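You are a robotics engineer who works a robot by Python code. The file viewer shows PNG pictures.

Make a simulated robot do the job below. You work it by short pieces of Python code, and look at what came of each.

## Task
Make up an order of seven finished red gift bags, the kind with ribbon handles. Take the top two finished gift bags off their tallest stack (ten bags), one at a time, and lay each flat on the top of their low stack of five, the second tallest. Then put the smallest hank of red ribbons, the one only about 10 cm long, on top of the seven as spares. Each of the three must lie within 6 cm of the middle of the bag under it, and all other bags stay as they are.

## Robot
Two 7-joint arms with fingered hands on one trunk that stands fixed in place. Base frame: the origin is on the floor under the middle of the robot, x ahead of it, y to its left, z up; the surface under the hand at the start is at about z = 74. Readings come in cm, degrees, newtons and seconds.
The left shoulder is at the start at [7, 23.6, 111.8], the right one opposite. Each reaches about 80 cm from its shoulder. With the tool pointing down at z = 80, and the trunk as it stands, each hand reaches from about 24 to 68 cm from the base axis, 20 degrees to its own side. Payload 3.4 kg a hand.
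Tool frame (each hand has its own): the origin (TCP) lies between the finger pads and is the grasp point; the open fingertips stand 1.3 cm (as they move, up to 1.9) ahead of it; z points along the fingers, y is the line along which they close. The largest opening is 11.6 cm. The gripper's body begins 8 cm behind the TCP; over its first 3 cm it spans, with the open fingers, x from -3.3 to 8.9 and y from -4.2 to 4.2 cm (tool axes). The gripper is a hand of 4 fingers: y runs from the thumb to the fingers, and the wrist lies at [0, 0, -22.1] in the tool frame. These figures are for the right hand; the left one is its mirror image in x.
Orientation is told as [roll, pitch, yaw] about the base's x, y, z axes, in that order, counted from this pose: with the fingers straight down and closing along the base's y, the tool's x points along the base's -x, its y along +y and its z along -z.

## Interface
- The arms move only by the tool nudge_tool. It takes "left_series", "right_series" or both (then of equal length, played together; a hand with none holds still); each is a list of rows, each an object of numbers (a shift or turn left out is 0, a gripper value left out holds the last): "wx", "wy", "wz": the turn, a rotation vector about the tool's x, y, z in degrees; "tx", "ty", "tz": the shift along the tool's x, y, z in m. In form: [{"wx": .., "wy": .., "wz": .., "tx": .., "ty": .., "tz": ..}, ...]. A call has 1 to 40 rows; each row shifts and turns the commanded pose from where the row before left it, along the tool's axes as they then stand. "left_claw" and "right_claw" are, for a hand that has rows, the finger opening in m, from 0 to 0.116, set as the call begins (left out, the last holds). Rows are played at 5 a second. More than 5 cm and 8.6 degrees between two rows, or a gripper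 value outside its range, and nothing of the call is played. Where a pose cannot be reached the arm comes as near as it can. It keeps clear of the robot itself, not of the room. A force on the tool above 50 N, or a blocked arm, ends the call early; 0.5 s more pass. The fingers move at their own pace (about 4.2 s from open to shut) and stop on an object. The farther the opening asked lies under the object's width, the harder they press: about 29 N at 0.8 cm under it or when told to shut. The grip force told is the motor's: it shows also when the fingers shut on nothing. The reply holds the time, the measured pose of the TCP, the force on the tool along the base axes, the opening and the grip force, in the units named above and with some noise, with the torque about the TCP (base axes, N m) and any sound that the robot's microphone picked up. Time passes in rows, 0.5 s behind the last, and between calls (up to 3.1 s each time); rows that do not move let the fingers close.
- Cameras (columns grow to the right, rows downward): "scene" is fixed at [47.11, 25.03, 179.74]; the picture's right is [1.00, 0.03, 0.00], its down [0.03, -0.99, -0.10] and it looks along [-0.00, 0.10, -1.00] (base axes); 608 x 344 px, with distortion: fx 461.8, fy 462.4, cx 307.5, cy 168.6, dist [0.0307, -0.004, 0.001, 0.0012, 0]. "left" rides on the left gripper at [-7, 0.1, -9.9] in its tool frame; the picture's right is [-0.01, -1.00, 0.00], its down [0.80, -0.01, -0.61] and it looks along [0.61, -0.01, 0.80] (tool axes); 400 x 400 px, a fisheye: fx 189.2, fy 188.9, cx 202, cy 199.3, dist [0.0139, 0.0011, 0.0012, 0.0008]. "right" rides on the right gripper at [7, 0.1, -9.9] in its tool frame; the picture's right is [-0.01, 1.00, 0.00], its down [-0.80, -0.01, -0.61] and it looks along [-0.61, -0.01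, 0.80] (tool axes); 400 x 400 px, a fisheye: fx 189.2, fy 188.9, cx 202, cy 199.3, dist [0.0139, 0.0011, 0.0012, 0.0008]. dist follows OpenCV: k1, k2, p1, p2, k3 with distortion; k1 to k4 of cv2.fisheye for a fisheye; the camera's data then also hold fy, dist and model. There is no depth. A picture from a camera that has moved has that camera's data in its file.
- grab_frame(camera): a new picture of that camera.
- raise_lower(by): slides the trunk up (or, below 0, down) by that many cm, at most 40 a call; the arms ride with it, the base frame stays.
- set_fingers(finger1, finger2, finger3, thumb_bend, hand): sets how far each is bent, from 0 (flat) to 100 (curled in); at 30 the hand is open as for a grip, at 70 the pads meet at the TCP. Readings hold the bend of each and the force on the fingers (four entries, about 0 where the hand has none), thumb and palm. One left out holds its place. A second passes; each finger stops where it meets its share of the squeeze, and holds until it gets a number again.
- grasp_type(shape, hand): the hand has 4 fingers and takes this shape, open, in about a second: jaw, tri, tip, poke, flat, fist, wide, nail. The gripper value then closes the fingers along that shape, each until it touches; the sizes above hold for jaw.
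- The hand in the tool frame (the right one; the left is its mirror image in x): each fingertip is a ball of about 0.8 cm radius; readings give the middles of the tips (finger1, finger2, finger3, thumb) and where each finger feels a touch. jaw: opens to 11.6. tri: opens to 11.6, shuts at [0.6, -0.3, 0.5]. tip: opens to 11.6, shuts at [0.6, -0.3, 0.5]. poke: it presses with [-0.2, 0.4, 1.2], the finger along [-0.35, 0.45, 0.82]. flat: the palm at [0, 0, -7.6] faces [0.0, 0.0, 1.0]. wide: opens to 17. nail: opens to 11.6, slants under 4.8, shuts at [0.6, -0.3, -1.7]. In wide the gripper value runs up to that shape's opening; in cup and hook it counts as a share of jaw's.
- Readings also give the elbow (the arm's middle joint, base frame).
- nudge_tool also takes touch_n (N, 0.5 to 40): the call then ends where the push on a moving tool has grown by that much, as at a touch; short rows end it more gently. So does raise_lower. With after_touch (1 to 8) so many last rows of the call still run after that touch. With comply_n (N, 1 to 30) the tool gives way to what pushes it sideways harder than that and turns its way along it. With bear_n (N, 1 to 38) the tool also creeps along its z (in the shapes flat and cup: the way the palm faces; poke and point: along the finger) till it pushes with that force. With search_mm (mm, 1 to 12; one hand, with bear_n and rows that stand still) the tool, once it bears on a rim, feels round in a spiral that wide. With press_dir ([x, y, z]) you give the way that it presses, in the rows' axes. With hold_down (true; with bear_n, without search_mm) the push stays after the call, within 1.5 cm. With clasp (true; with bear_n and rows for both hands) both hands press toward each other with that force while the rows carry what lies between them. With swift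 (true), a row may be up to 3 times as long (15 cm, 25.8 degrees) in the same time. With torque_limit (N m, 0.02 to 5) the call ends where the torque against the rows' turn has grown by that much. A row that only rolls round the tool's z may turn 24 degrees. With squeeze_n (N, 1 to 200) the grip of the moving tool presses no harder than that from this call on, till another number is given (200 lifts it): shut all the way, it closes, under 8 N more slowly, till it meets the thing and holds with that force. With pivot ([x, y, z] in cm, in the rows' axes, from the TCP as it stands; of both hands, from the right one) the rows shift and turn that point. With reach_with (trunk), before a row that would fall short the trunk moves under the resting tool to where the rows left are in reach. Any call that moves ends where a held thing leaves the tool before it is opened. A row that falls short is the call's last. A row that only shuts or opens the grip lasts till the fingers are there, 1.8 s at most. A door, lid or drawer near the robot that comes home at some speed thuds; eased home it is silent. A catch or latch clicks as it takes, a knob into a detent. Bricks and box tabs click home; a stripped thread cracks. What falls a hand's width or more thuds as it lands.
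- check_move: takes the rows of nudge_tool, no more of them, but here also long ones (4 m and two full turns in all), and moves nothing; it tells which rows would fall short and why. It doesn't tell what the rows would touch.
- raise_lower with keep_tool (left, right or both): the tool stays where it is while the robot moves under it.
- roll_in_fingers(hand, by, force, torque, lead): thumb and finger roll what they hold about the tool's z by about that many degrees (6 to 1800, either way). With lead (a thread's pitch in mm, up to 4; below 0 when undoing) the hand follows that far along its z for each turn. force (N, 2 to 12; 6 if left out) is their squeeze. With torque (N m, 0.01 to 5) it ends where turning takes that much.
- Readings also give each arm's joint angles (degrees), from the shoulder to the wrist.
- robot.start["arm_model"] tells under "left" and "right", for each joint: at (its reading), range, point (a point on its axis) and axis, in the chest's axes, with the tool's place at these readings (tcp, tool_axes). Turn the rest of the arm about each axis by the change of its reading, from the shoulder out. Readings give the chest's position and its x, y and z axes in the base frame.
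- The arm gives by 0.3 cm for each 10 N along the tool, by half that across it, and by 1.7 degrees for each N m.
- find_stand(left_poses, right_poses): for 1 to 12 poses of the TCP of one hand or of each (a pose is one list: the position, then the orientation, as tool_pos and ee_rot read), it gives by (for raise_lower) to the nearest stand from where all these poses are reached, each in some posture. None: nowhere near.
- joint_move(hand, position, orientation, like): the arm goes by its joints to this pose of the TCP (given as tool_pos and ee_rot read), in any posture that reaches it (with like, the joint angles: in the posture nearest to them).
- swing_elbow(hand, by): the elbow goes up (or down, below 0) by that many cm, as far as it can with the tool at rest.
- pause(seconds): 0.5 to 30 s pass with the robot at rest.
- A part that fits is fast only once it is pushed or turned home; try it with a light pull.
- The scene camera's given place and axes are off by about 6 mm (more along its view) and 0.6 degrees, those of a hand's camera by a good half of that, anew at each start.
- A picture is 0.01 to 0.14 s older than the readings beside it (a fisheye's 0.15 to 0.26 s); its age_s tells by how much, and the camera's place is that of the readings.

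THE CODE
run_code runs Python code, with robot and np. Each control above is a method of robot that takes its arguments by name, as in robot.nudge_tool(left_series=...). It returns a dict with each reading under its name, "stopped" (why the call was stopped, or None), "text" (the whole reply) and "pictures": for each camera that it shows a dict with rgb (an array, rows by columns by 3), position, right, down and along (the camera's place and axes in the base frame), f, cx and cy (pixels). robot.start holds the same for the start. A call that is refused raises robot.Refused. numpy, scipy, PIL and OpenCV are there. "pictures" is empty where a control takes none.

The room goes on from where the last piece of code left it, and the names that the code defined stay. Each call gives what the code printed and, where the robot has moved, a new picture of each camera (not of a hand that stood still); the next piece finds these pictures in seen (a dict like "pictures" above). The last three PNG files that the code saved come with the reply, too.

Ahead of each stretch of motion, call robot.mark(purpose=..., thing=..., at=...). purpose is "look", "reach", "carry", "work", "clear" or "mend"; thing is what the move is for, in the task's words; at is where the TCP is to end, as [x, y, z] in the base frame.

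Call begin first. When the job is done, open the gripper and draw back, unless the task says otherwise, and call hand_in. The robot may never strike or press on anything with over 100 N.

Request:
begin()

```text
The code runs in /workdir/runs/start0.
time: 0.0
left_tool_pos: [34.03, 38.15, 106.89]
left_ee_rot: [-0.1, 0.0, 0.0]
left_ft_force: [-0.7, -0.4, -1.0]
left_moment: [0.0, -0.01, 0.01]
left_grip_width: 11.6
left_finger_force: 0.1
left_shape: jaw
left_bend: [30.0, 30.0, 30.0, 30.0]
left_finger forces: [0.0, 0.0, 0.1, 0.0, 0.1, 0.0]
left_fingertips: [[-1.97, 6.61, 0.56], [1.9, 6.55, 0.55], [1.86, -6.61, 0.45], [-1.95, -6.62, 0.5]]
left_joint angles: [17.9, 107.0, 7.1, 117.1, 116.7, -104.1, 118.8]
left_elbow: [6.85, 49.59, 120.65]
right_tool_pos: [40.99, 4.37, 104.0]
right_ee_rot: [-0.1, 0.0, 0.2]
right_ft_force: [0.5, 0.2, -0.9]
right_moment: [-0.04, 0.01, 0.01]
right_grip_width: 11.6
right_finger_force: 0.0
right_shape: jaw
right_bend: [30.0, 30.0, 30.0, 30.0]
right_finger forces: [0.0, 0.1, 0.1, 0.0, 0.1, 0.0]
right_fingertips: [[1.83, 6.71, 0.47], [-1.89, 6.55, 0.46], [-1.9, -6.58, 0.51], [1.92, -6.58, 0.47]]
right_joint angles: [90.6, 3.6, -64.8, 86.7, 89.0, -115.2, -7.1]
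right_elbow: [34.65, -22.88, 113.37]
trunk travel left (down, up): [-62.5, 31.5]
chest position: [0.22, 0.17, 111.81]
chest axes: [[1.0, 0.0004, -0.0022], [-0.0004, 1.0, -0.0016], [0.0022, 0.0016, 1.0]]
at 0 s; pictures: scene, right, left
```

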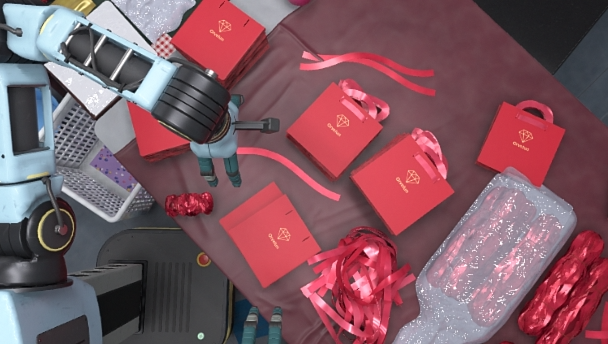

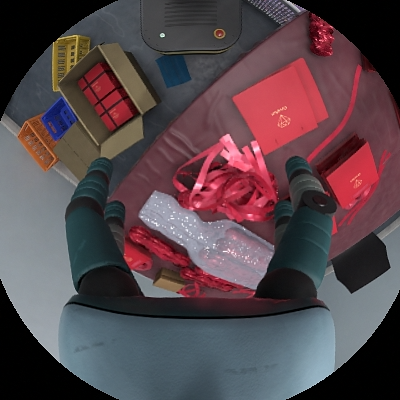

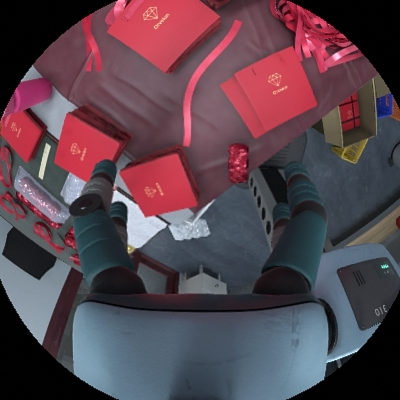

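```python
from PIL import Image
import cv2, json
print(robot.start.keys())
P=robot.start['pictures']
for k,v in P.items():
    print(k,{a:(b if a!='rgb' else b.shape) for a,b in v.items()})
print(json.dumps(robot.start['arm_model']))
def up(p,name,box=None,s=3):
    im=Image.fromarray(np.asarray(p['rgb']).astype(np.uint8))
    if box: im=im.crop(box)
    im=im.resize((int(im.width*s),int(im.height*s)),Image.BICUBIC); im.save(name)
up(P['scene'],'s.png',s=3)
up(P['left'],'l.png',s=3)
up(P['right'],'r.png',s=3)
```

```text
dict_keys(['stopped', 'text', 'time', 'left_tool_pos', 'left_ee_rot', 'left_ft_force', 'left_moment', 'left_grip_width', 'left_finger_force', 'left_shape', 'left_bend', 'left_finger forces', 'left_fingertips', 'left_joint angles', 'left_elbow', 'right_tool_pos', 'right_ee_rot', 'right_ft_force', 'right_moment', 'right_grip_width', 'right_finger_force', 'right_shape', 'right_bend', 'right_finger forces', 'right_fingertips', 'right_joint angles', 'right_elbow', 'trunk travel left (down, up)', 'chest position', 'chest axes', 'pictures', 'arm_model'])
scene {'position': array([ 47.11,  25.03, 179.74]), 'right': array([0.9997, 0.0252, 0.    ]), 'down': array([ 0.0251, -0.9949, -0.0977]), 'along': array([-0.0025,  0.0977, -0.9952]), 'f': 461.8, 'cx': 307.5, 'cy': 168.6, 'fy': 462.4, 'dist': array([ 0.0307, -0.004 ,  0.001 ,  0.0012,  0.    ]), 'model': 'radial', 'age_s': 0.069, 'rgb': (344, 608, 3)}
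right {'position': array([ 34.12,   4.44, 113.84]), 'right': array([ 8.e-03,  1.e+00, -8.e-04]), 'down': array([ 0.7945, -0.0058,  0.6073]), 'along': array([ 0.6073, -0.0055, -0.7945]), 'f': 189.2, 'cx': 202.0, 'cy': 199.3, 'fy': 188.9, 'dist': array([0.0139, 0.0011, 0.0012, 0.0008]), 'model': 'fisheye', 'age_s': 0.173, 'rgb': (400, 400, 3)}
left {'position': array([ 41.25,  38.01, 116.9 ]), 'right': array([ 0.0102, -1.    ,  0.0019]), 'down': array([-0.7945, -0.007 ,  0.6073]), 'along': array([-0.6073, -0.0077, -0.7945]), 'f': 189.2, 'cx': 202.0, 'cy': 199.3, 'fy': 188.9, 'dist': array([0.0139, 0.0011, 0.0012, 0.0008]), 'model': 'fisheye', 'age_s': 0.186, 'rgb': (400, 400, 3)}
{"left": {"at": [17.88, 106.99, 7.1, 117.05, 116.74, -104.14, 118.8], "range": [[-66.0, 170.0], [-23.0, 147.0], [-147.0, 147.0], [2.0, 144.0], [-164.0, 164.0], [-115.0, 115.0], [-172.0, 172.0]], "point": [[6.75, 16.74, 0.05], [6.75, 23.43, 0.06], [6.01, 31.27, 2.35], [6.88, 49.47, 8.91], [16.08, 47.32, 12.56], [33.6, 37.67, 17.64], [33.62, 37.68, 12.14]], "axis": [[0.0, -1.0, -0.0016], [0.951, -0.0005, 0.3091], [0.0903, -0.9559, -0.2794], [0.4109, 0.2913, -0.8639], [-0.849, 0.4675, -0.2462], [-0.4815, -0.8764, -0.0037], [-0.0035, -0.0023, 1.0]], "slides": [false, false, false, false, false, false, false], "tcp": [33.68, 37.72, -4.5], "tool_axes": [[-1.0, -0.0003, -0.0035], [-0.0003, 1.0, 0.0023], [0.0035, 0.0023, -1.0]]}, "right": {"at": [90.59, 3.63, -64.77, 86.7, 88.97, -115.23, -7.09], "range": [[-66.0, 170.0], [-23.0, 147.0], [-147.0, 147.0], [2.0, 144.0], [-164.0, 164.0], [-115.0, 115.0], [-172.0, 172.0]], "point": [[6.75, -17.1, 0.0], [6.75, -23.79, -0.01], [14.94, -24.31, 0.09], [34.19, -22.94, 1.55], [38.1, -14.56, 5.68], [40.36, 3.95, 14.52], [40.39, 3.96, 9.02]], "axis": [[0.0, -1.0, -0.0016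], [0.0125, 0.0016, -0.9999], [0.9979, -0.0634, 0.0123], [-0.0383, -0.4269, 0.9035], [0.1094, 0.8969, 0.4284], [0.9924, -0.1229, 0.0038], [0.0041, 0.0019, -1.0]], "slides": [false, false, false, false, false, false, false], "tcp": [40.45, 4.0, -7.62], "tool_axes": [[-1.0, -0.0005, -0.0041], [-0.0005, 1.0, 0.0019], [0.0041, 0.0019, -1.0]]}}
at 0 s; pictures: s.png, l.png, r.png
```

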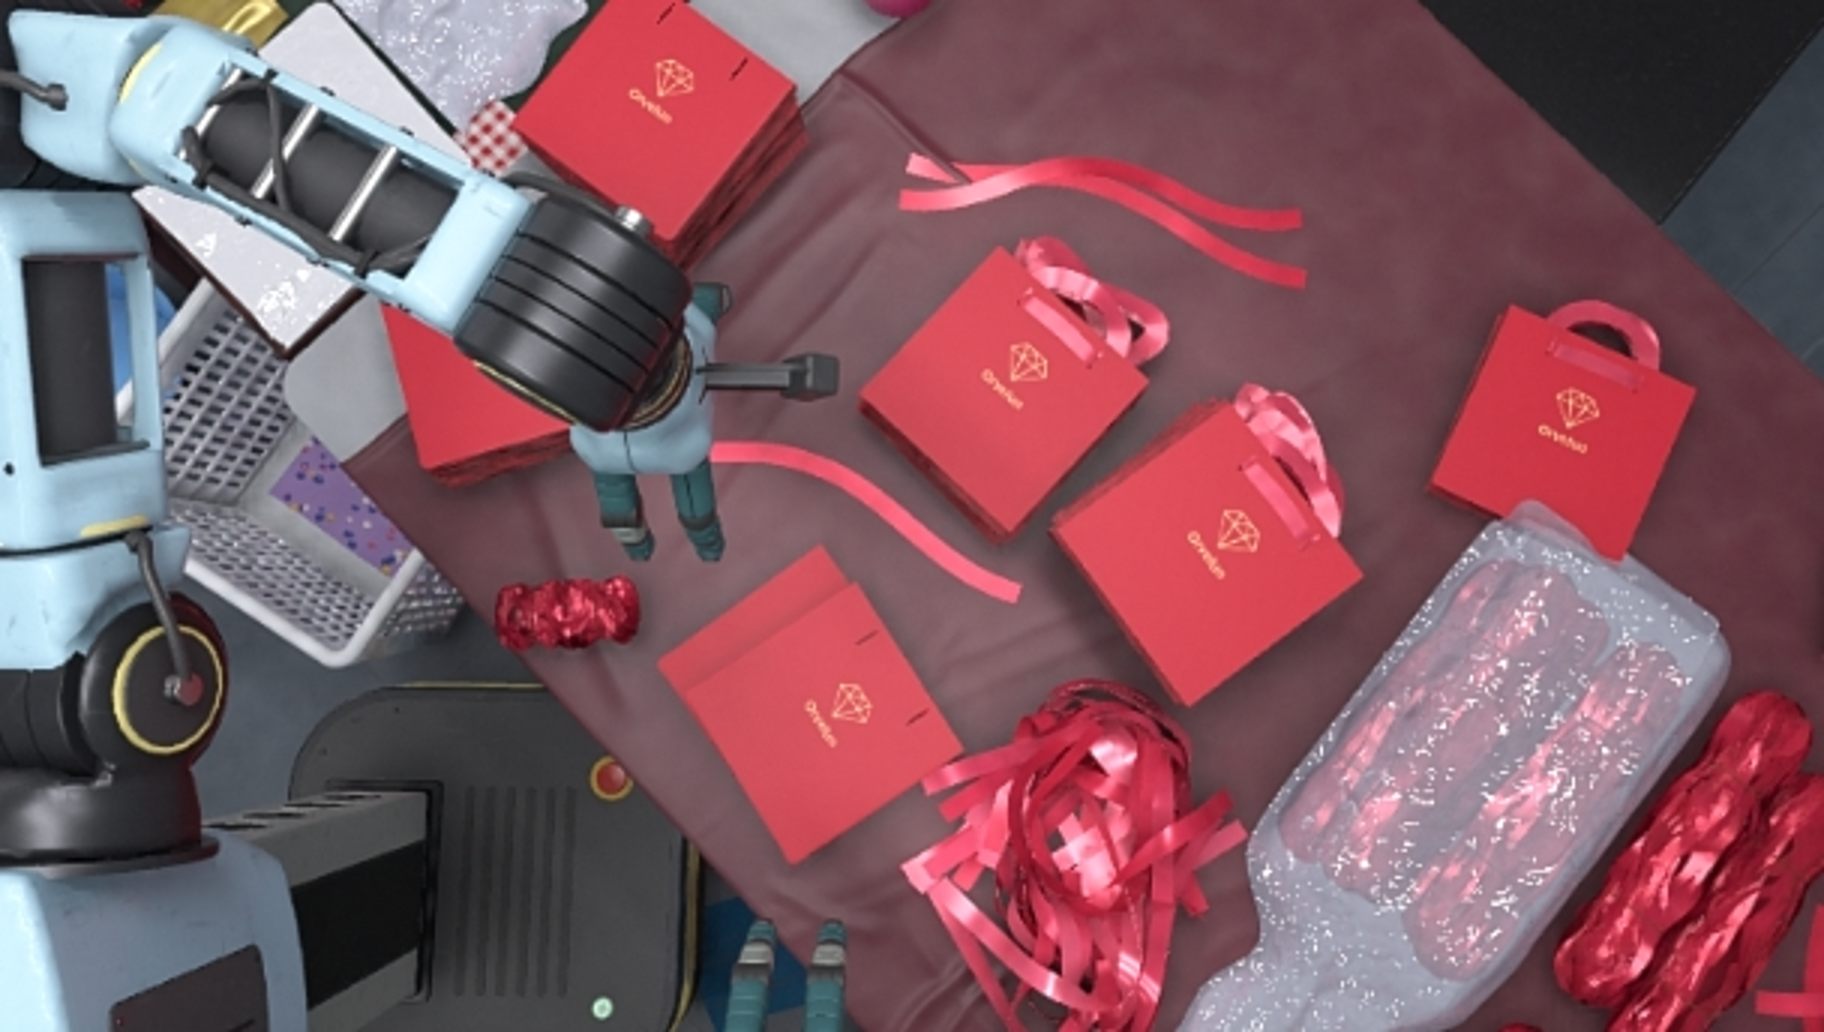

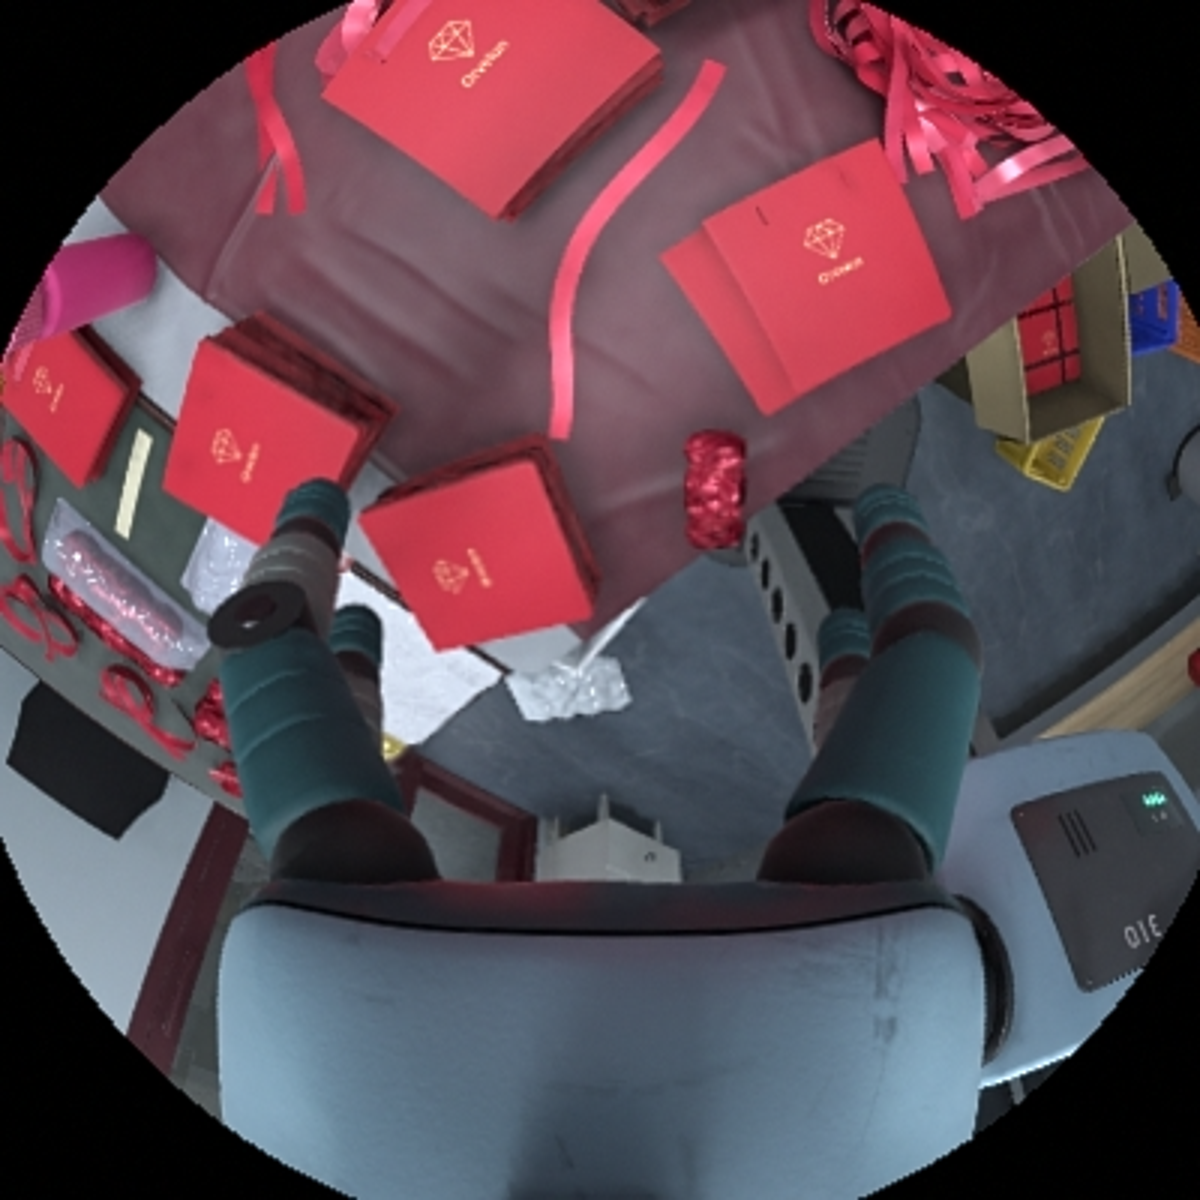

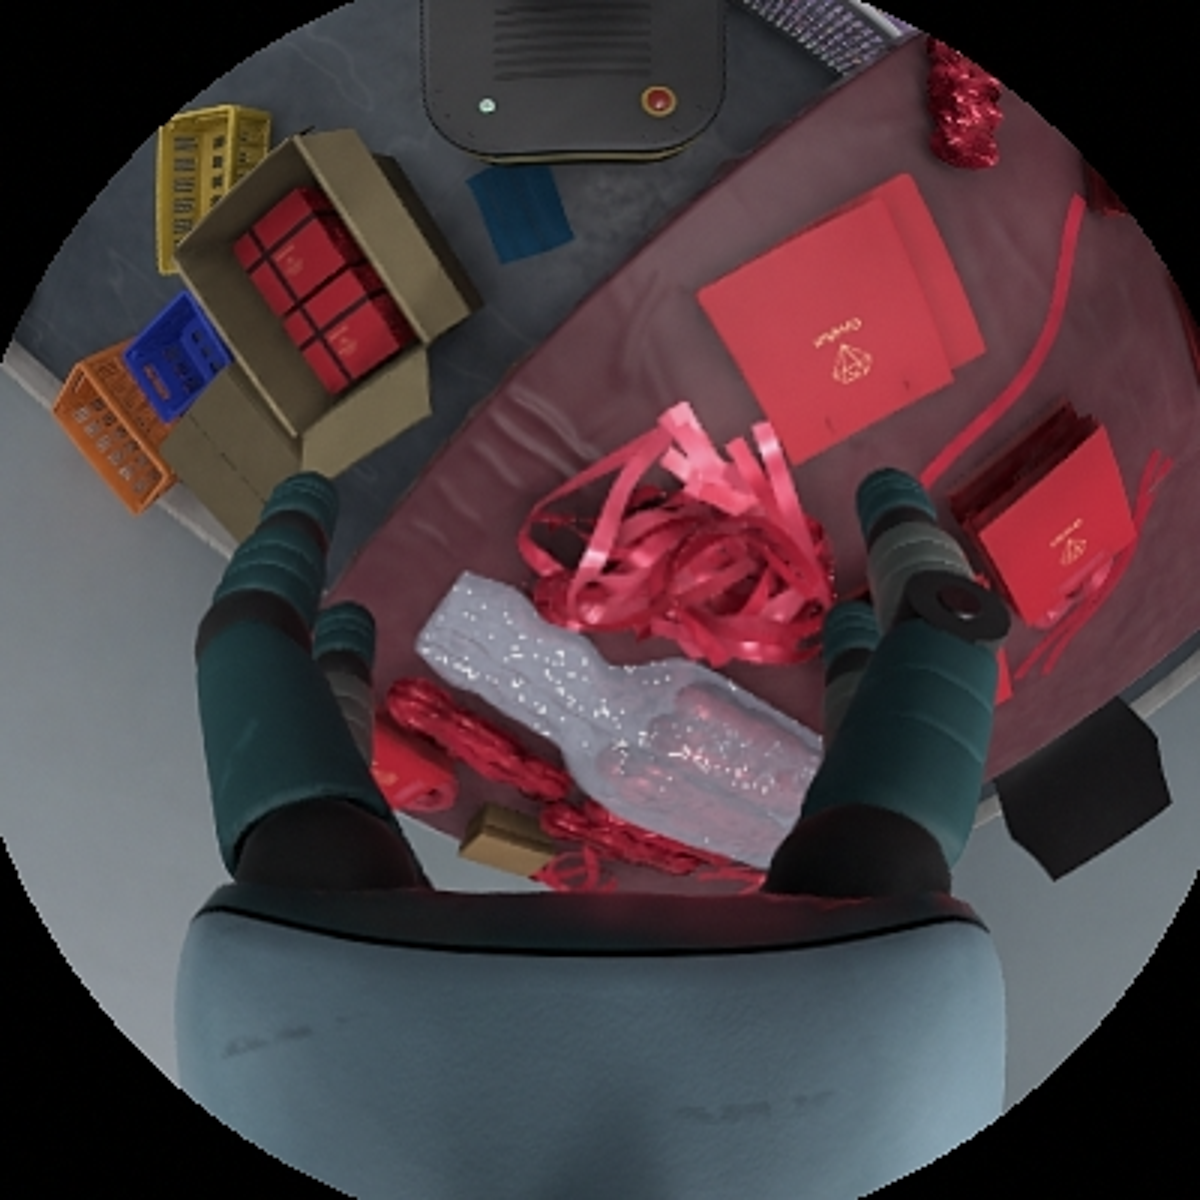

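```python
def avg(cam,n=6):
    ps=[robot.grab_frame(camera=cam)['pictures'][cam] for _ in range(n)]
    p=dict(ps[-1]); p['rgb']=np.mean([q['rgb'].astype(float) for q in ps],0)
    for k in ['position','right','down','along']:
        p[k]=np.mean([q[k] for q in ps],0)
    return p
def ray(p,u,v):
    K=np.array([[p['f'],0,p['cx']],[0,p['fy'],p['cy']],[0,0,1.]])
    pt=np.array([[[u,v]]],float)
    if p['model']=='fisheye':
        xd=(u-p['cx'])/p['f']; yd=(v-p['cy'])/p['fy']; td=np.hypot(xd,yd); t=td; k=p['dist']
        for _ in range(20): t=td/(1+k[0]*t**2+k[1]*t**4+k[2]*t**6+k[3]*t**8)
        s=np.sin(t)/max(td,1e-9); d=xd*s*p['right']+yd*s*p['down']+np.cos(t)*p['along']
    else:
        x,y=cv2.undistortPoints(pt,K,np.array(p['dist'],float))[0,0]
        d=x*p['right']+y*p['down']+p['along']
    return np.array(p['position'],float),d/np.linalg.norm(d)
def onz(p,u,v,z):
    o,d=ray(p,u,v); return o+d*(z-o[2])/d[2]
def proj(p,X):
    X=np.array(X,float)-p['position']; x,y,z=X@p['right'],X@p['down'],X@p['along']; k=p['dist']
    if p['model']=='fisheye':
        r=np.hypot(x,y); t=np.arctan2(r,z); td=t*(1+k[0]*t**2+k[1]*t**4+k[2]*t**6+k[3]*t**8)
        return np.array([p['cx']+p['f']*td*x/r,p['cy']+p['fy']*td*y/r])
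    x/=z;y/=z;r2=x*x+y*y;c=1+k[0]*r2+k[1]*r2*r2+k[4]*r2**3
    return np.array([p['cx']+p['f']*(x*c+2*k[2]*x*y+k[3]*(r2+2*x*x)),p['cy']+p['fy']*(y*c+k[2]*(r2+2*y*y)+2*k[3]*x*y)])
def tri(*obs):
    A=np.zeros((3,3));b=np.zeros(3);rs=[ray(*o) for o in obs]
    for o,d in rs:
        M=np.eye(3)-np.outer(d,d);A+=M;b+=M@o
    X=np.linalg.solve(A,b)
    return X.round(2),[round(float(np.linalg.norm(np.cross(X-o,d))),2) for o,d in rs]
from PIL import ImageDraw
def zoom(p,name,box,s=8,step=10,gamma=1.0,pts=None):
    a=np.clip(255*(np.asarray(p['rgb'],float)/255)**gamma,0,255).astype(np.uint8)
    im=Image.fromarray(a).crop(box); im=im.resize((im.width*s,im.height*s),Image.BICUBIC)
    d=ImageDraw.Draw(im)
    for u in range((box[0]//step+1)*step,box[2],step):
        x=(u-box[0]+.5)*s; d.line([x,0,x,8],fill='yellow'); d.text((x+2,8),str(u),fill='yellow')
        for v in range((box[1]//step+1)*step,box[3],step):
            y=(v-box[1]+.5)*s; d.ellipse([x-1,y-1,x+1,y+1],fill='cyan')
    for v in range((box[1]//step+1)*step,box[3],step):
        y=(v-box[1]+.5)*s; d.line([0,y,8,y],fill='yellow'); d.text((10,y-5),str(v),fill='yellow')
    if pts is not None:
        for X in pts:
            u,v=proj(p,X); x=(u-box[0]+.5)*s;y=(v-box[1]+.5)*s; d.ellipse([x-3,y-3,x+3,y+3],outline='lime')
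    im.save(name)
S0=avg('scene');L0=avg('left');R0=avg('right')
zoom(S0,'s.png',(275,65,470,245),7)
zoom(L0,'l.png',(90,0,260,90),8,gamma=.7)
zoom(R0,'r.png',(270,115,400,250),9,gamma=.7)
```

```text
at 0 s; pictures: s.png, l.png, r.png
```

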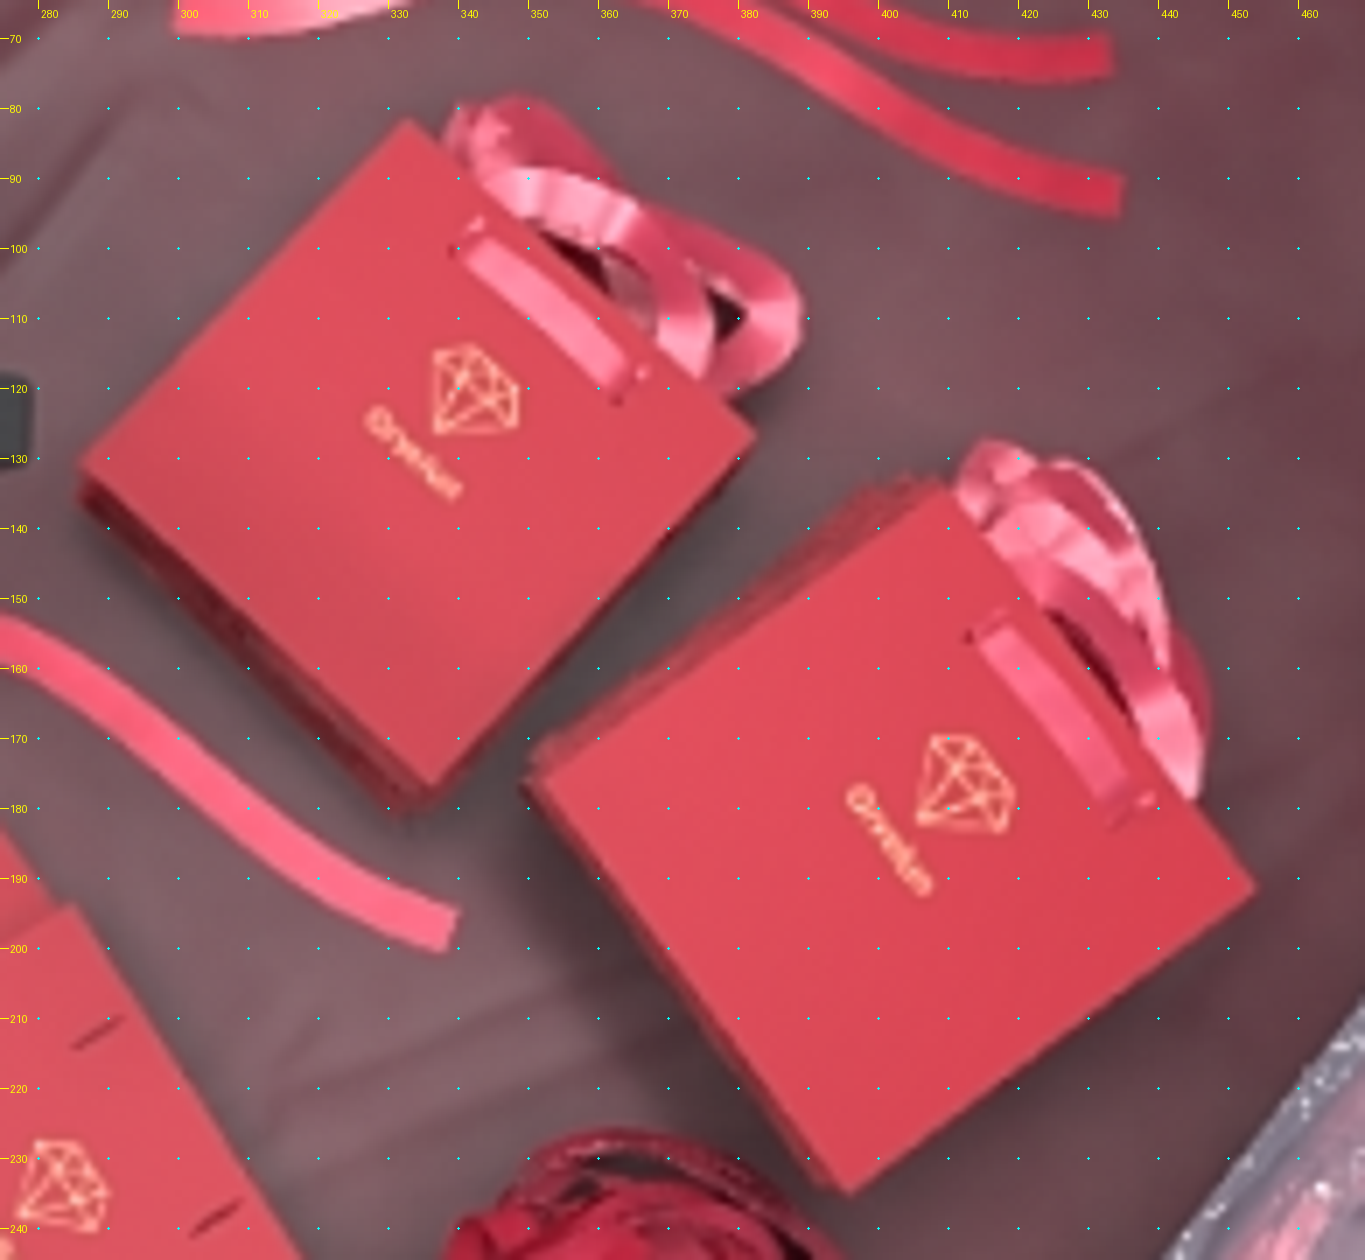

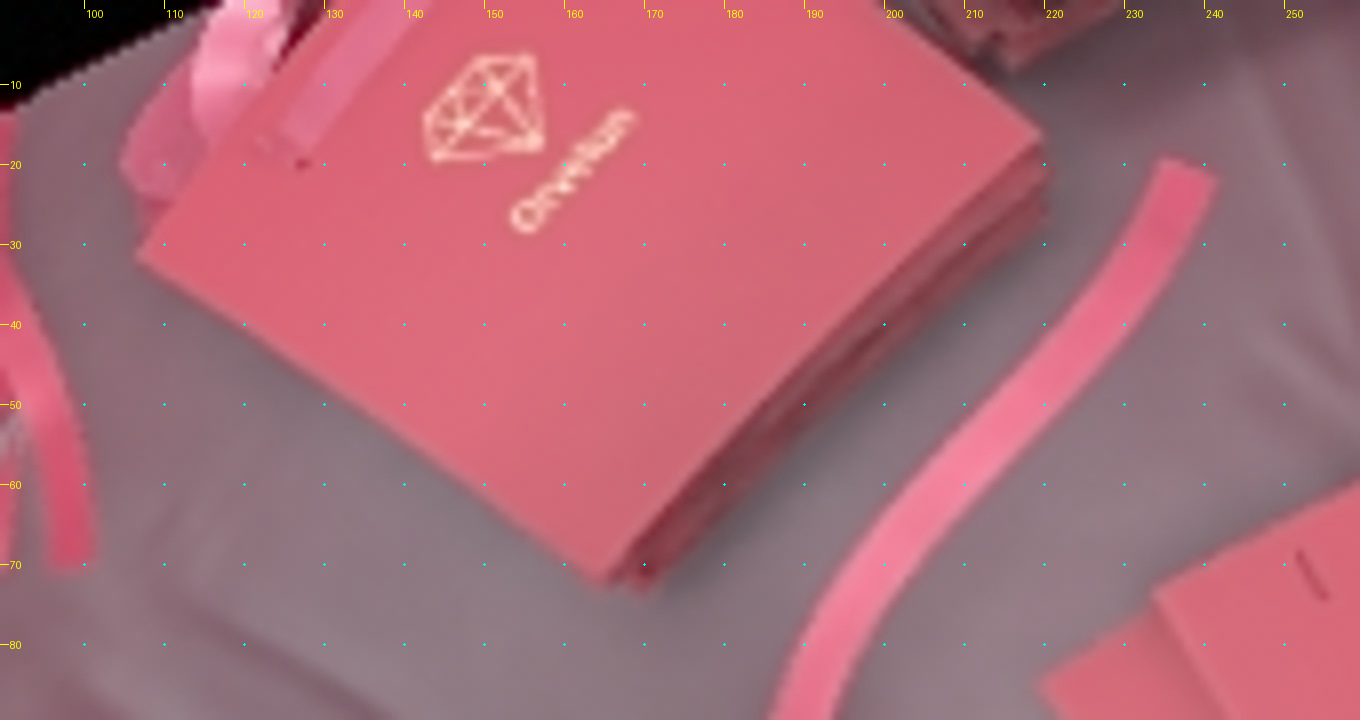

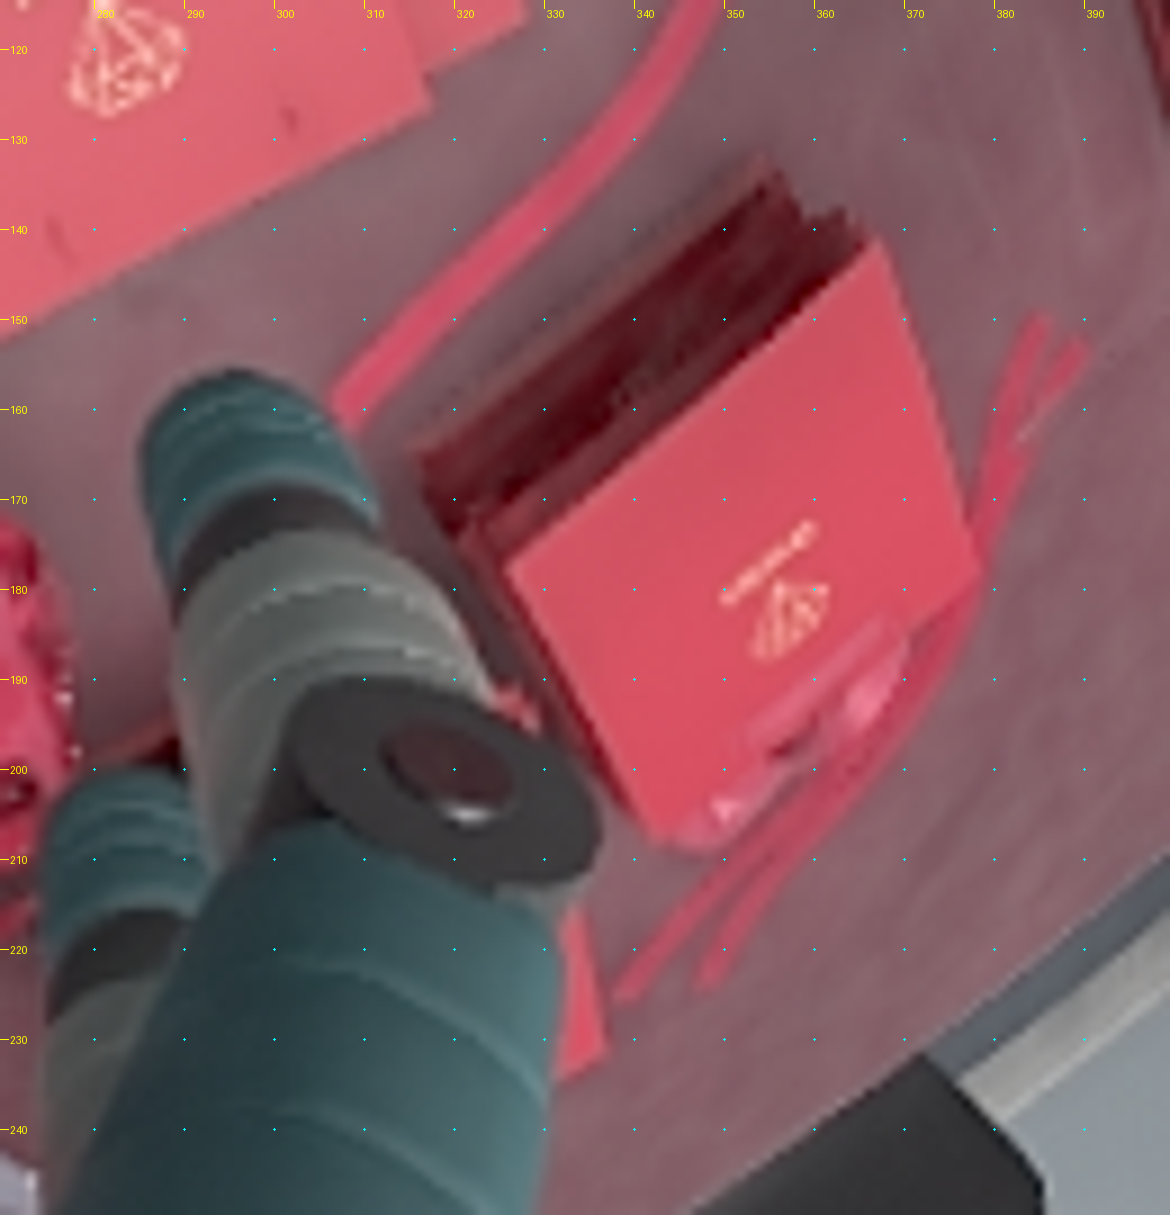

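```python
print('A left',tri((S0,285.7,130.5),(L0,164,72.7),(R0,367,141.5)))
print('A bottom',tri((S0,336,177.3),(L0,219.7,16.3),(R0,325.5,177.7)))
print('A top',tri((S0,332.7,81.3),(L0,106.3,31.5),(R0,378.5,178.5)))
print('A right',tri((S0,382.7,126.7),(R0,342,208)))
print('ribbon end',tri((S0,339,197.5),(L0,238,20.3)))
print('flat bag corner',tri((S0,284.7,193.3),(L0,233.5,73.5),(R0,317.5,126)))
cA=[(285.7,130.5),(336,177.3),(382.7,126.7),(332.7,81.3)]
cB=[(351.2,176),(396,235.3),(454.2,191.3),(409,133)]
for nm,c,zs in(('A',cA,[80,81]),('B',cB,[85,86,87,88,89])):
  for z in zs:
    Q=np.array([onz(S0,*q,z) for q in c]);print(nm,z,Q.mean(0).round(2),[round(np.linalg.norm(Q[i]-Q[(i+1)%4]),2) for i in range(4)],Q[:,:2].round(1).tolist())
zoom(S0,'s.png',(465,90,580,200),9)
zoom(S0,'l.png',(150,175,230,235),12)
zoom(L0,'r.png',(205,130,275,200),12)
```

```text
A left (array([42.29, 43.86, 79.89]), [0.87, 1.05, 0.8])
A bottom (array([53.36, 34.01, 79.45]), [0.91, 0.99, 0.59])
A top (array([52.21, 54.75, 80.17]), [0.54, 0.9, 0.74])
A right (array([63.19, 44.31, 80.1 ]), [0.18, 0.18])
ribbon end (array([54.92, 29.61, 69.93]), [0.66, 0.66])
flat bag corner (array([42.15, 30.55, 75.18]), [1.04, 0.96, 0.59])
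A 80 [52.49 43.72 80.  ] [np.float64(15.0), np.float64(15.11), np.float64(14.88), np.float64(15.09)] [[41.9, 43.1], [53.1, 33.1], [63.1, 44.4], [51.9, 54.3]]
A 81 [52.43 43.54 81.  ] [np.float64(14.85), np.float64(14.96), np.float64(14.74), np.float64(14.93)] [[41.9, 42.9], [53.0, 33.0], [62.9, 44.2], [51.9, 54.0]]
B 85 [66.43 31.74 85.  ] [np.float64(15.0), np.float64(14.98), np.float64(15.0), np.float64(15.0)] [[55.9, 33.0], [65.1, 21.2], [76.9, 30.4], [67.7, 42.3]]
B 86 [66.22 31.67 86.  ] [np.float64(14.84), np.float64(14.82), np.float64(14.85), np.float64(14.84)] [[55.8, 32.9], [65.0, 21.3], [76.6, 30.4], [67.5, 42.1]]
B 87 [66.02 31.6  87.  ] [np.float64(14.69), np.float64(14.66), np.float64(14.69), np.float64(14.68)] [[55.7, 32.9], [64.8, 21.3], [76.3, 30.3], [67.3, 41.9]]
B 88 [65.81 31.53 88.  ] [np.float64(14.53), np.float64(14.5), np.float64(14.53), np.float64(14.52)] [[55.6, 32.8], [64.6, 21.3], [76.0, 30.3], [67.1, 41.7]]
B 89 [65.61 31.46 89.  ] [np.float64(14.37), np.float64(14.34), np.float64(14.37), np.float64(14.37)] [[55.5, 32.7], [64.4, 21.4], [75.7, 30.2], [66.8, 41.5]]
at 0 s; pictures: s.png, l.png, r.png
```

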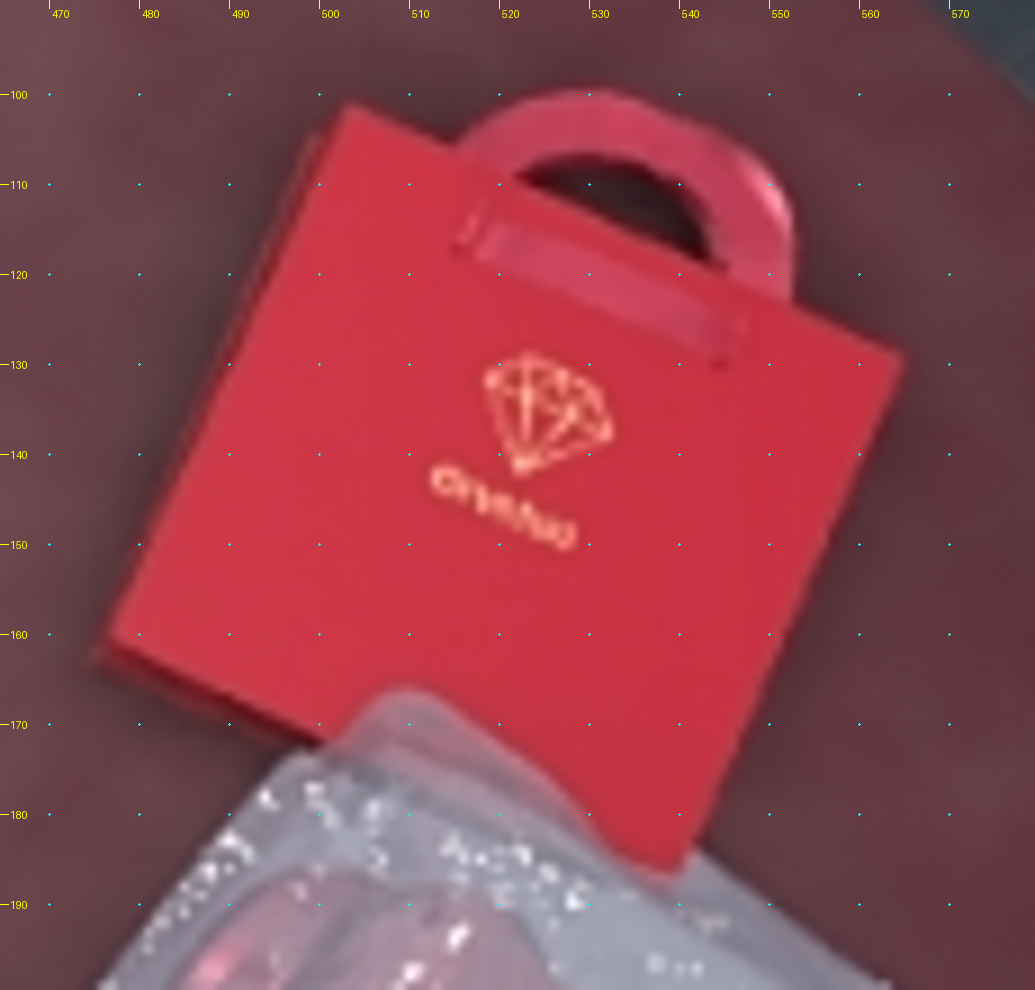

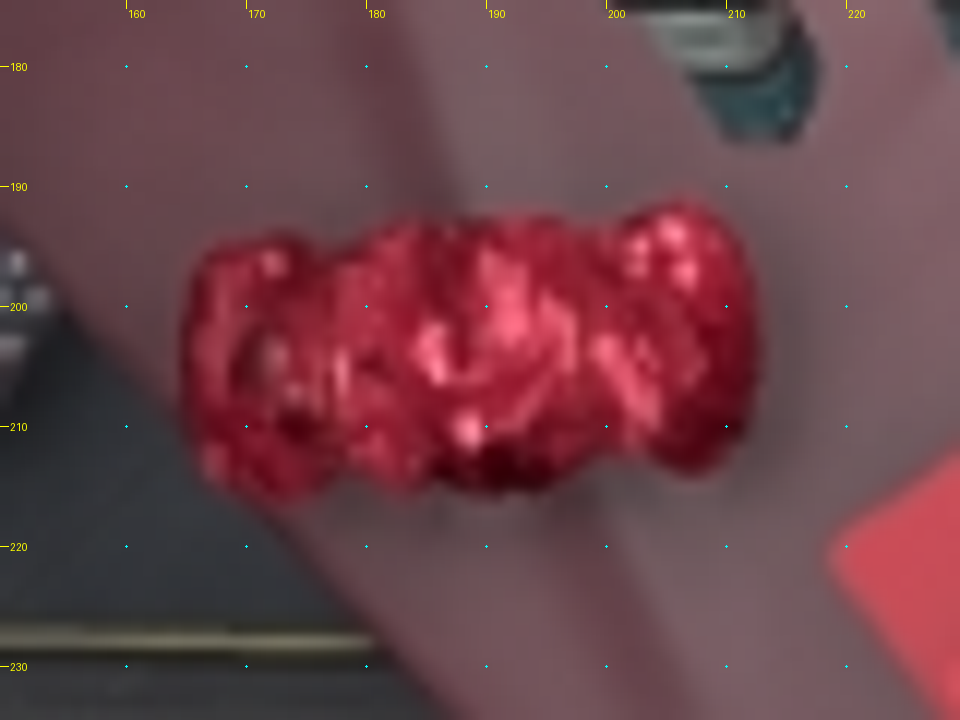

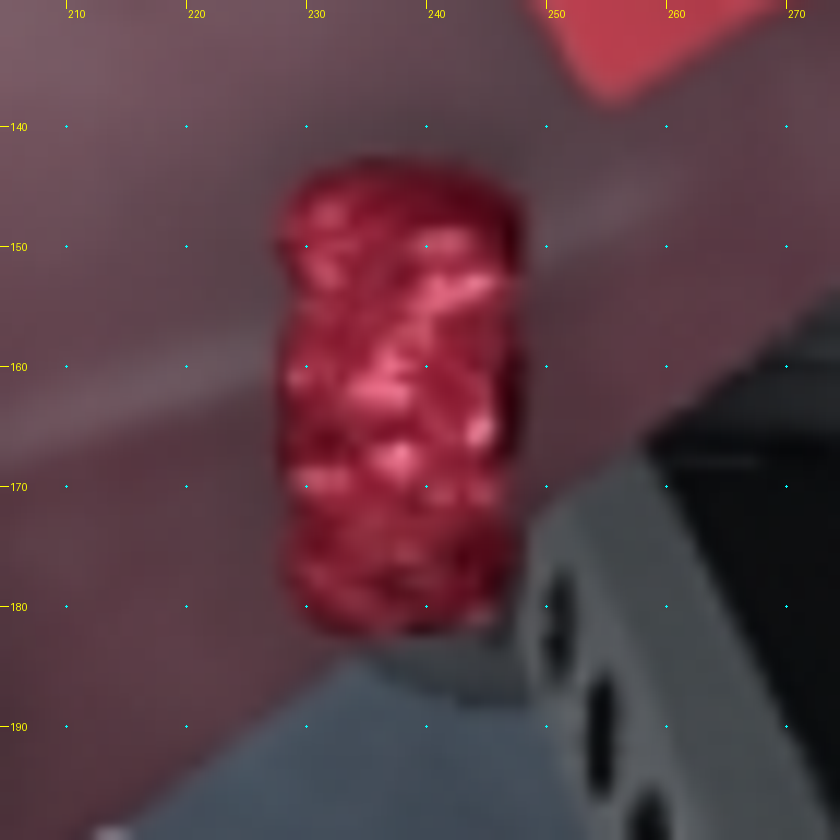

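```python
from scipy.spatial.transform import Rotation as Rot, Slerp
from scipy.optimize import least_squares
RB=np.diag([-1.,1,-1])
def Rof(rpy): return Rot.from_euler('xyz',rpy,degrees=True).as_matrix()@RB
def rpyof(R): return Rot.from_matrix(R@RB).as_euler('xyz',degrees=True)
def rows_from(poses):
    rows=[]
    for (p0,Ra),(p1,Rb) in zip(poses[:-1],poses[1:]):
        t=Ra.T@(np.array(p1)-np.array(p0))/100; w=Rot.from_matrix(Ra.T@Rb).as_rotvec(degrees=True)
        rows.append(dict(tx=float(t[0]),ty=float(t[1]),tz=float(t[2]),wx=float(w[0]),wy=float(w[1]),wz=float(w[2])))
    return rows
cC=[(476.5,160.3),(538.5,188),(565.3,129),(503.3,100.5)]
for z in (75,76,77,78):
    Q=np.array([onz(S0,*q,z) for q in cC]);print('C',z,Q.mean(0).round(2),[round(float(np.linalg.norm(Q[i]-Q[(i+1)%4])),2) for i in range(4)])
print('hank',tri((S0,188.8,203.8),(L0,237.8,162.5)),onz(S0,165,205.3,76),onz(S0,212.5,202.5,76),onz(S0,190,192.5,76),onz(S0,190,215.5,76))
print(onz(L0,237.8,162.5,76))
st=robot.start
p0=np.array(st['left_tool_pos']);Ra=Rof(st['left_ee_rot'])
hB=np.array([np.cos(np.radians(38)),np.sin(np.radians(38)),0])
for off in (0,1,2,3,4):
  for pitch in (0,-3,-6):
    p=np.array([66.6,32.2,84.2])-off*hB
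    r=robot.check_move(left_series=rows_from([(p0,Ra),(p+[0,0,6],Rof([0,pitch,38])),(p,Rof([0,pitch,38]))]))
    print(off,pitch,r['text'].replace('\n',' | '))
print(robot.find_stand(left_poses=[[20.5,27.5,76,0,0,4]])['text'])
```

```text
C 75 [95.16 42.12 75.  ] [14.95, 14.98, 15.18, 15.29]
C 76 [94.7  41.95 76.  ] [14.81, 14.84, 15.04, 15.15]
C 77 [94.25 41.79 77.  ] [14.66, 14.7, 14.89, 15.0]
C 78 [93.79 41.63 78.  ] [14.52, 14.55, 14.75, 14.86]
hank (array([18.26, 27.15, 68.89]), [0.56, 0.56]) [15.21452262 26.1959594  76.        ] [25.77434191 27.06979985 76.        ] [20.63569057 29.18054544 76.        ] [20.89957134 24.06493281 76.        ]
[21.28518189 29.06842851 76.        ]
0 0 left hand would fall short: row 1, 2 (row 1: joint 1, 2 at its end (1 is at the shoulder); short by 7.5 cm and 8.0 degrees; no clear posture reaches the last pose from here; it does with the tool turned by [18.0, -24.0, 0.0] degrees about the base axes; with reach_with the robot looks for a place from which the rows are in reach) | left fingertips at the last pose, as now bent (base frame): [[64.0, 38.4, 83.9], [61.0, 36.1, 83.9], [69.2, 25.7, 83.9], [72.2, 28.0, 83.9]]
0 -3 left hand would fall short: row 1, 2 (row 1: joint 1, 2 at its end (1 is at the shoulder); short by 6.8 cm and 7.0 degrees; no clear posture reaches the last pose from here; it does with the tool turned by [18.0, -24.0, 0.0] degrees about the base axes; with reach_with the robot looks for a place from which the rows are in reach) | left fingertips at the last pose, as now bent (base frame): [[64.1, 38.5, 84.0], [61.1, 36.1, 83.8], [69.2, 25.7, 83.8], [72.2, 28.1, 84.0]]
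0 -6 left hand would fall short: row 1, 2 (row 1: joint 1, 2 at its end (1 is at the shoulder); short by 6.0 cm and 6.0 degrees; no clear posture reaches the last pose from here; it does with the tool turned by [9.0, -12.0, 0.0] degrees about the base axes; with reach_with the robot looks for a place from which the rows are in reach) | left fingertips at the last pose, as now bent (base frame): [[64.1, 38.5, 84.1], [61.1, 36.1, 83.7], [69.2, 25.7, 83.7], [72.2, 28.1, 84.1]]
1 0 left hand would fall short: row 1, 2 (row 1: joint 1, 2 at its end (1 is at the shoulder); short by 6.8 cm and 7.0 degrees; no clear posture reaches the last pose from here; it does with the tool turned by [18.0, -24.0, 0.0] degrees about the base axes; with reach_with the robot looks for a place from which the rows are in reach) | left fingertips at the last pose, as now bent (base frame): [[63.2, 37.8, 83.9], [60.2, 35.5, 83.9], [68.4, 25.1, 83.9], [71.4, 27.4, 83.9]]
1 -3 left hand would fall short: row 1, 2 (row 1: joint 1, 2 at its end (1 is at the shoulder); short by 6.1 cm and 6.0 degrees; no clear posture reaches the last pose from here; it does with the tool turned by [9.0, -12.0, 0.0] degrees about the base axes; with reach_with the robot looks for a place from which the rows are in reach) | left fingertips at the last pose, as now bent (base frame): [[63.3, 37.8, 84.0], [60.3, 35.5, 83.8], [68.4, 25.1, 83.8], [71.4, 27.4, 84.0]]
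1 -6 left hand would fall short: row 1, 2 (row 1: joint 1, 2 at its end (1 is at the shoulder); short by 5.4 cm and 6.0 degrees; another posture of the arm reaches the last pose; with reach_with the robot looks for a place from which the rows are in reach) | left fingertips at the last pose, as now bent (base frame): [[63.3, 37.8, 84.1], [60.3, 35.5, 83.7], [68.4, 25.1, 83.7], [71.4, 27.4, 84.1]]
2 0 left hand would fall short: row 1, 2 (row 1: joint 1, 2 at its end (1 is at the shoulder); short by 6.1 cm and 7.0 degrees; no clear posture reaches the last pose from here; it does with the tool turned by [-2.0, -15.0, 0.0] degrees about the base axes; with reach_with the robot looks for a place from which the rows are in reach) | left fingertips at the last pose, as now bent (base frame): [[62.5, 37.2, 83.9], [59.5, 34.9, 83.9], [67.6, 24.5, 83.9], [70.6, 26.8, 83.9]]
2 -3 left hand would fall short: row 1, 2 (row 1: joint 1, 2 at its end (1 is at the shoulder); short by 5.4 cm and 6.0 degrees; another posture of the arm reaches the last pose; with reach_with the robot looks for a place from which the rows are in reach) | left fingertips at the last pose, as now bent (base frame): [[62.5, 37.2, 84.0], [59.5, 34.9, 83.8], [67.6, 24.5, 83.8], [70.6, 26.8, 84.0]]
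2 -6 left hand would fall short: row 1, 2 (row 1: joint 1, 2 at its end (1 is at the shoulder); short by 4.7 cm and 5.0 degrees; another posture of the arm reaches the last pose; with reach_with the robot looks for a place from which the rows are in reach) | left fingertips at the last pose, as now bent (base frame): [[62.5, 37.2, 84.1], [59.5, 34.9, 83.7], [67.6, 24.5, 83.7], [70.6, 26.8, 84.1]]
3 0 left hand would fall short: row 1, 2 (row 1: joint 1, 2 at its end (1 is at the shoulder); short by 5.5 cm and 6.0 degrees; another posture of the arm reaches the last pose; with reach_with the robot looks for a place from which the rows are in reach) | left fingertips at the last pose, as now bent (base frame): [[61.7, 36.6, 83.9], [58.7, 34.2, 83.9], [66.8, 23.8, 83.9], [69.8, 26.2, 83.9]]
3 -3 left hand would fall short: row 1, 2 (row 1: joint 1, 2 at its end (1 is at the shoulder); short by 4.7 cm and 5.0 degrees; another posture of the arm reaches the last pose; with reach_with the robot looks for a place from which the rows are in reach) | left fingertips at the last pose, as now bent (base frame): [[61.7, 36.6, 84.0], [58.7, 34.3, 83.8], [66.8, 23.9, 83.8], [69.8, 26.2, 84.0]]
3 -6 left hand would fall short: row 1, 2 (row 1: joint 1, 2 at its end (1 is at the shoulder); short by 4.1 cm and 4.0 degrees; another posture of the arm reaches the last pose; with reach_with the robot looks for a place from which the rows are in reach) | left fingertips at the last pose, as now bent (base frame): [[61.7, 36.6, 84.1], [58.7, 34.3, 83.7], [66.9, 23.9, 83.7], [69.8, 26.2, 84.1]]
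4 0 left hand would fall short: row 1, 2 (row 1: joint 1, 2 at its end (1 is at the shoulder); short by 4.7 cm and 5.0 degrees; another posture of the arm reaches the last pose; with reach_with the robot looks for a place from which the rows are in reach) | left fingertips at the last pose, as now bent (base frame): [[60.9, 36.0, 83.9], [57.9, 33.6, 83.9], [66.0, 23.2, 83.9], [69.0, 25.6, 83.9]]
4 -3 left hand would fall short: row 1, 2 (row 1: joint 1, 2 at its end (1 is at the shoulder); short by 4.0 cm and 4.0 degrees; another posture of the arm reaches the last pose; with reach_with the robot looks for a place from which the rows are in reach) | left fingertips at the last pose, as now bent (base frame): [[60.9, 36.0, 84.0], [57.9, 33.7, 83.8], [66.0, 23.3, 83.8], [69.0, 25.6, 84.0]]
4 -6 left hand would fall short: row 1, 2 (row 1: joint 1, 2 at its end (1 is at the shoulder); short by 3.4 cm and 4.0 degrees; another posture of the arm reaches the last pose; with reach_with the robot looks for a place from which the rows are in reach) | left fingertips at the last pose, as now bent (base frame): [[60.9, 36.0, 84.1], [57.9, 33.7, 83.7], [66.1, 23.3, 83.7], [69.0, 25.6, 84.1]]
by: 10.0
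at 0 s; pictures: scene
```

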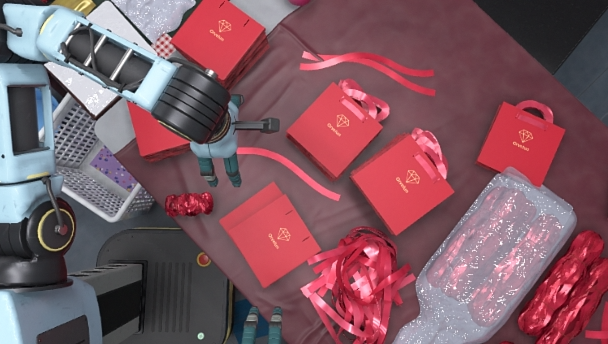

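```python
AM=robot.start['arm_model']['left']
CH=np.array(st['chest position']);CA=np.array(st['chest axes']).T
lo,hi=np.array(AM['range']).T
def fk(q,dz=0,full=False):
    R=np.eye(3);t=np.zeros(3);pts=[]
    for i in range(7):
        a=np.array(AM['axis'][i]);a/=np.linalg.norm(a);p=np.array(AM['point'][i])
        pts.append(CA@(R@p+t)+CH+[0,0,dz])
        Ri=Rot.from_rotvec(a*np.radians(q[i]-AM['at'][i])).as_matrix()
        t=t+R@(p-Ri@p);R=R@Ri
    P_=CA@(R@np.array(AM['tcp'])+t)+CH+[0,0,dz];RR=CA@R@np.array(AM['tool_axes']).T
    return (P_,RR,np.array(pts)) if full else (P_,RR)
print(fk(AM['at']))
def ik(p,R,q0,dz=0,w=0.003):
    def f(q):
        P_,RR=fk(q,dz)
        return np.r_[P_-p,Rot.from_matrix(RR@R.T).as_rotvec(degrees=True)*.5,w*(q-q0)]
    r=least_squares(f,np.clip(q0,lo+1,hi-1),bounds=(lo,hi),max_nfev=60)
    return r.x,np.linalg.norm(r.fun[:6])
rng=np.random.default_rng(0)
p=np.array([66.6,32.2,84.2])-3*hB
sol=[]
for i in range(30):
    q,e=ik(p,Rof([0,0,38]),rng.uniform(lo,hi),w=0.001)
    if e<.3: sol.append(q)
for q in sorted(sol,key=lambda q:q[2]): print(q.round(0),fk(q,full=True)[2][3].round(1))
for off in (0,1,1.5,2,2.5,3,3.5,4):
    p=np.array([66.6,32.2,84.2])-off*hB
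    print(off,robot.find_stand(left_poses=[list(p)+[0,0,38],list(p+[0,0,4])+[0,0,38],list(p-[0,0,1.3])+[0,0,38]])['text'])
```

```text
(array([ 33.875012,  37.896272, 107.175552]), array([[-1.00000758e+00, -6.94940000e-04,  1.29908000e-03],
       [-7.05600000e-04,  1.00000356e+00,  7.01400000e-04],
       [-1.29952000e-03,  7.00660000e-04, -1.00001138e+00]]))
[  87.    8. -147.    6.  -33.   82.  -57.] [ 34.1  26.1 108.1]
[  89.   14. -119.   17.  -62.   81.  -52.] [ 34.   28.  109.9]
[  86.   16. -101.   17.  -79.   83.  -51.] [ 34.   28.2 109.5]
[ 83.  15. -81.  17.  81. -86. 129.] [ 33.9  28.1 109. ]
[  76.   10.  -22.   17. -156.   92.  -55.] [ 33.9  27.3 108. ]
[  76.    9.  -14.   17. -164.   92.  -57.] [ 34.   27.2 107.9]
[ 82.   5.  37.   6. 144.  87. -60.] [ 34.1  27.6 110.3]
[ 79.  -0.  51.  16. 130.  90. -65.] [ 34.2  25.8 108.4]
[ 84.   4.  72.   6. -71. -86. 119.] [ 34.   28.1 109.6]
[ 86.  -2.  98.  17. -97. -84. 113.] [ 34.3  25.4 109.4]
[ 86.   4. 116.   6.  65.  83. -61.] [ 33.9  27.9 108.7]
[ 89.  -1. 122.  17.  59.  80. -66.] [ 34.3  25.7 109.9]
[ 92.   2. 147.  16.  34.  78. -63.] [ 34.3  26.1 110.3]
[ 92.   2. 147.  17.  34.  78. -63.] [ 34.3  26.1 110.3]
[ 92.   2. 147.  17.  34.  78. -63.] [ 34.3  26.1 110.4]
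0 by: None
1 by: None
1.5 by: None
2 by: None
2.5 by: None
3 by: None
3.5 by: None
4 by: None
at 0 s; pictures: scene
```

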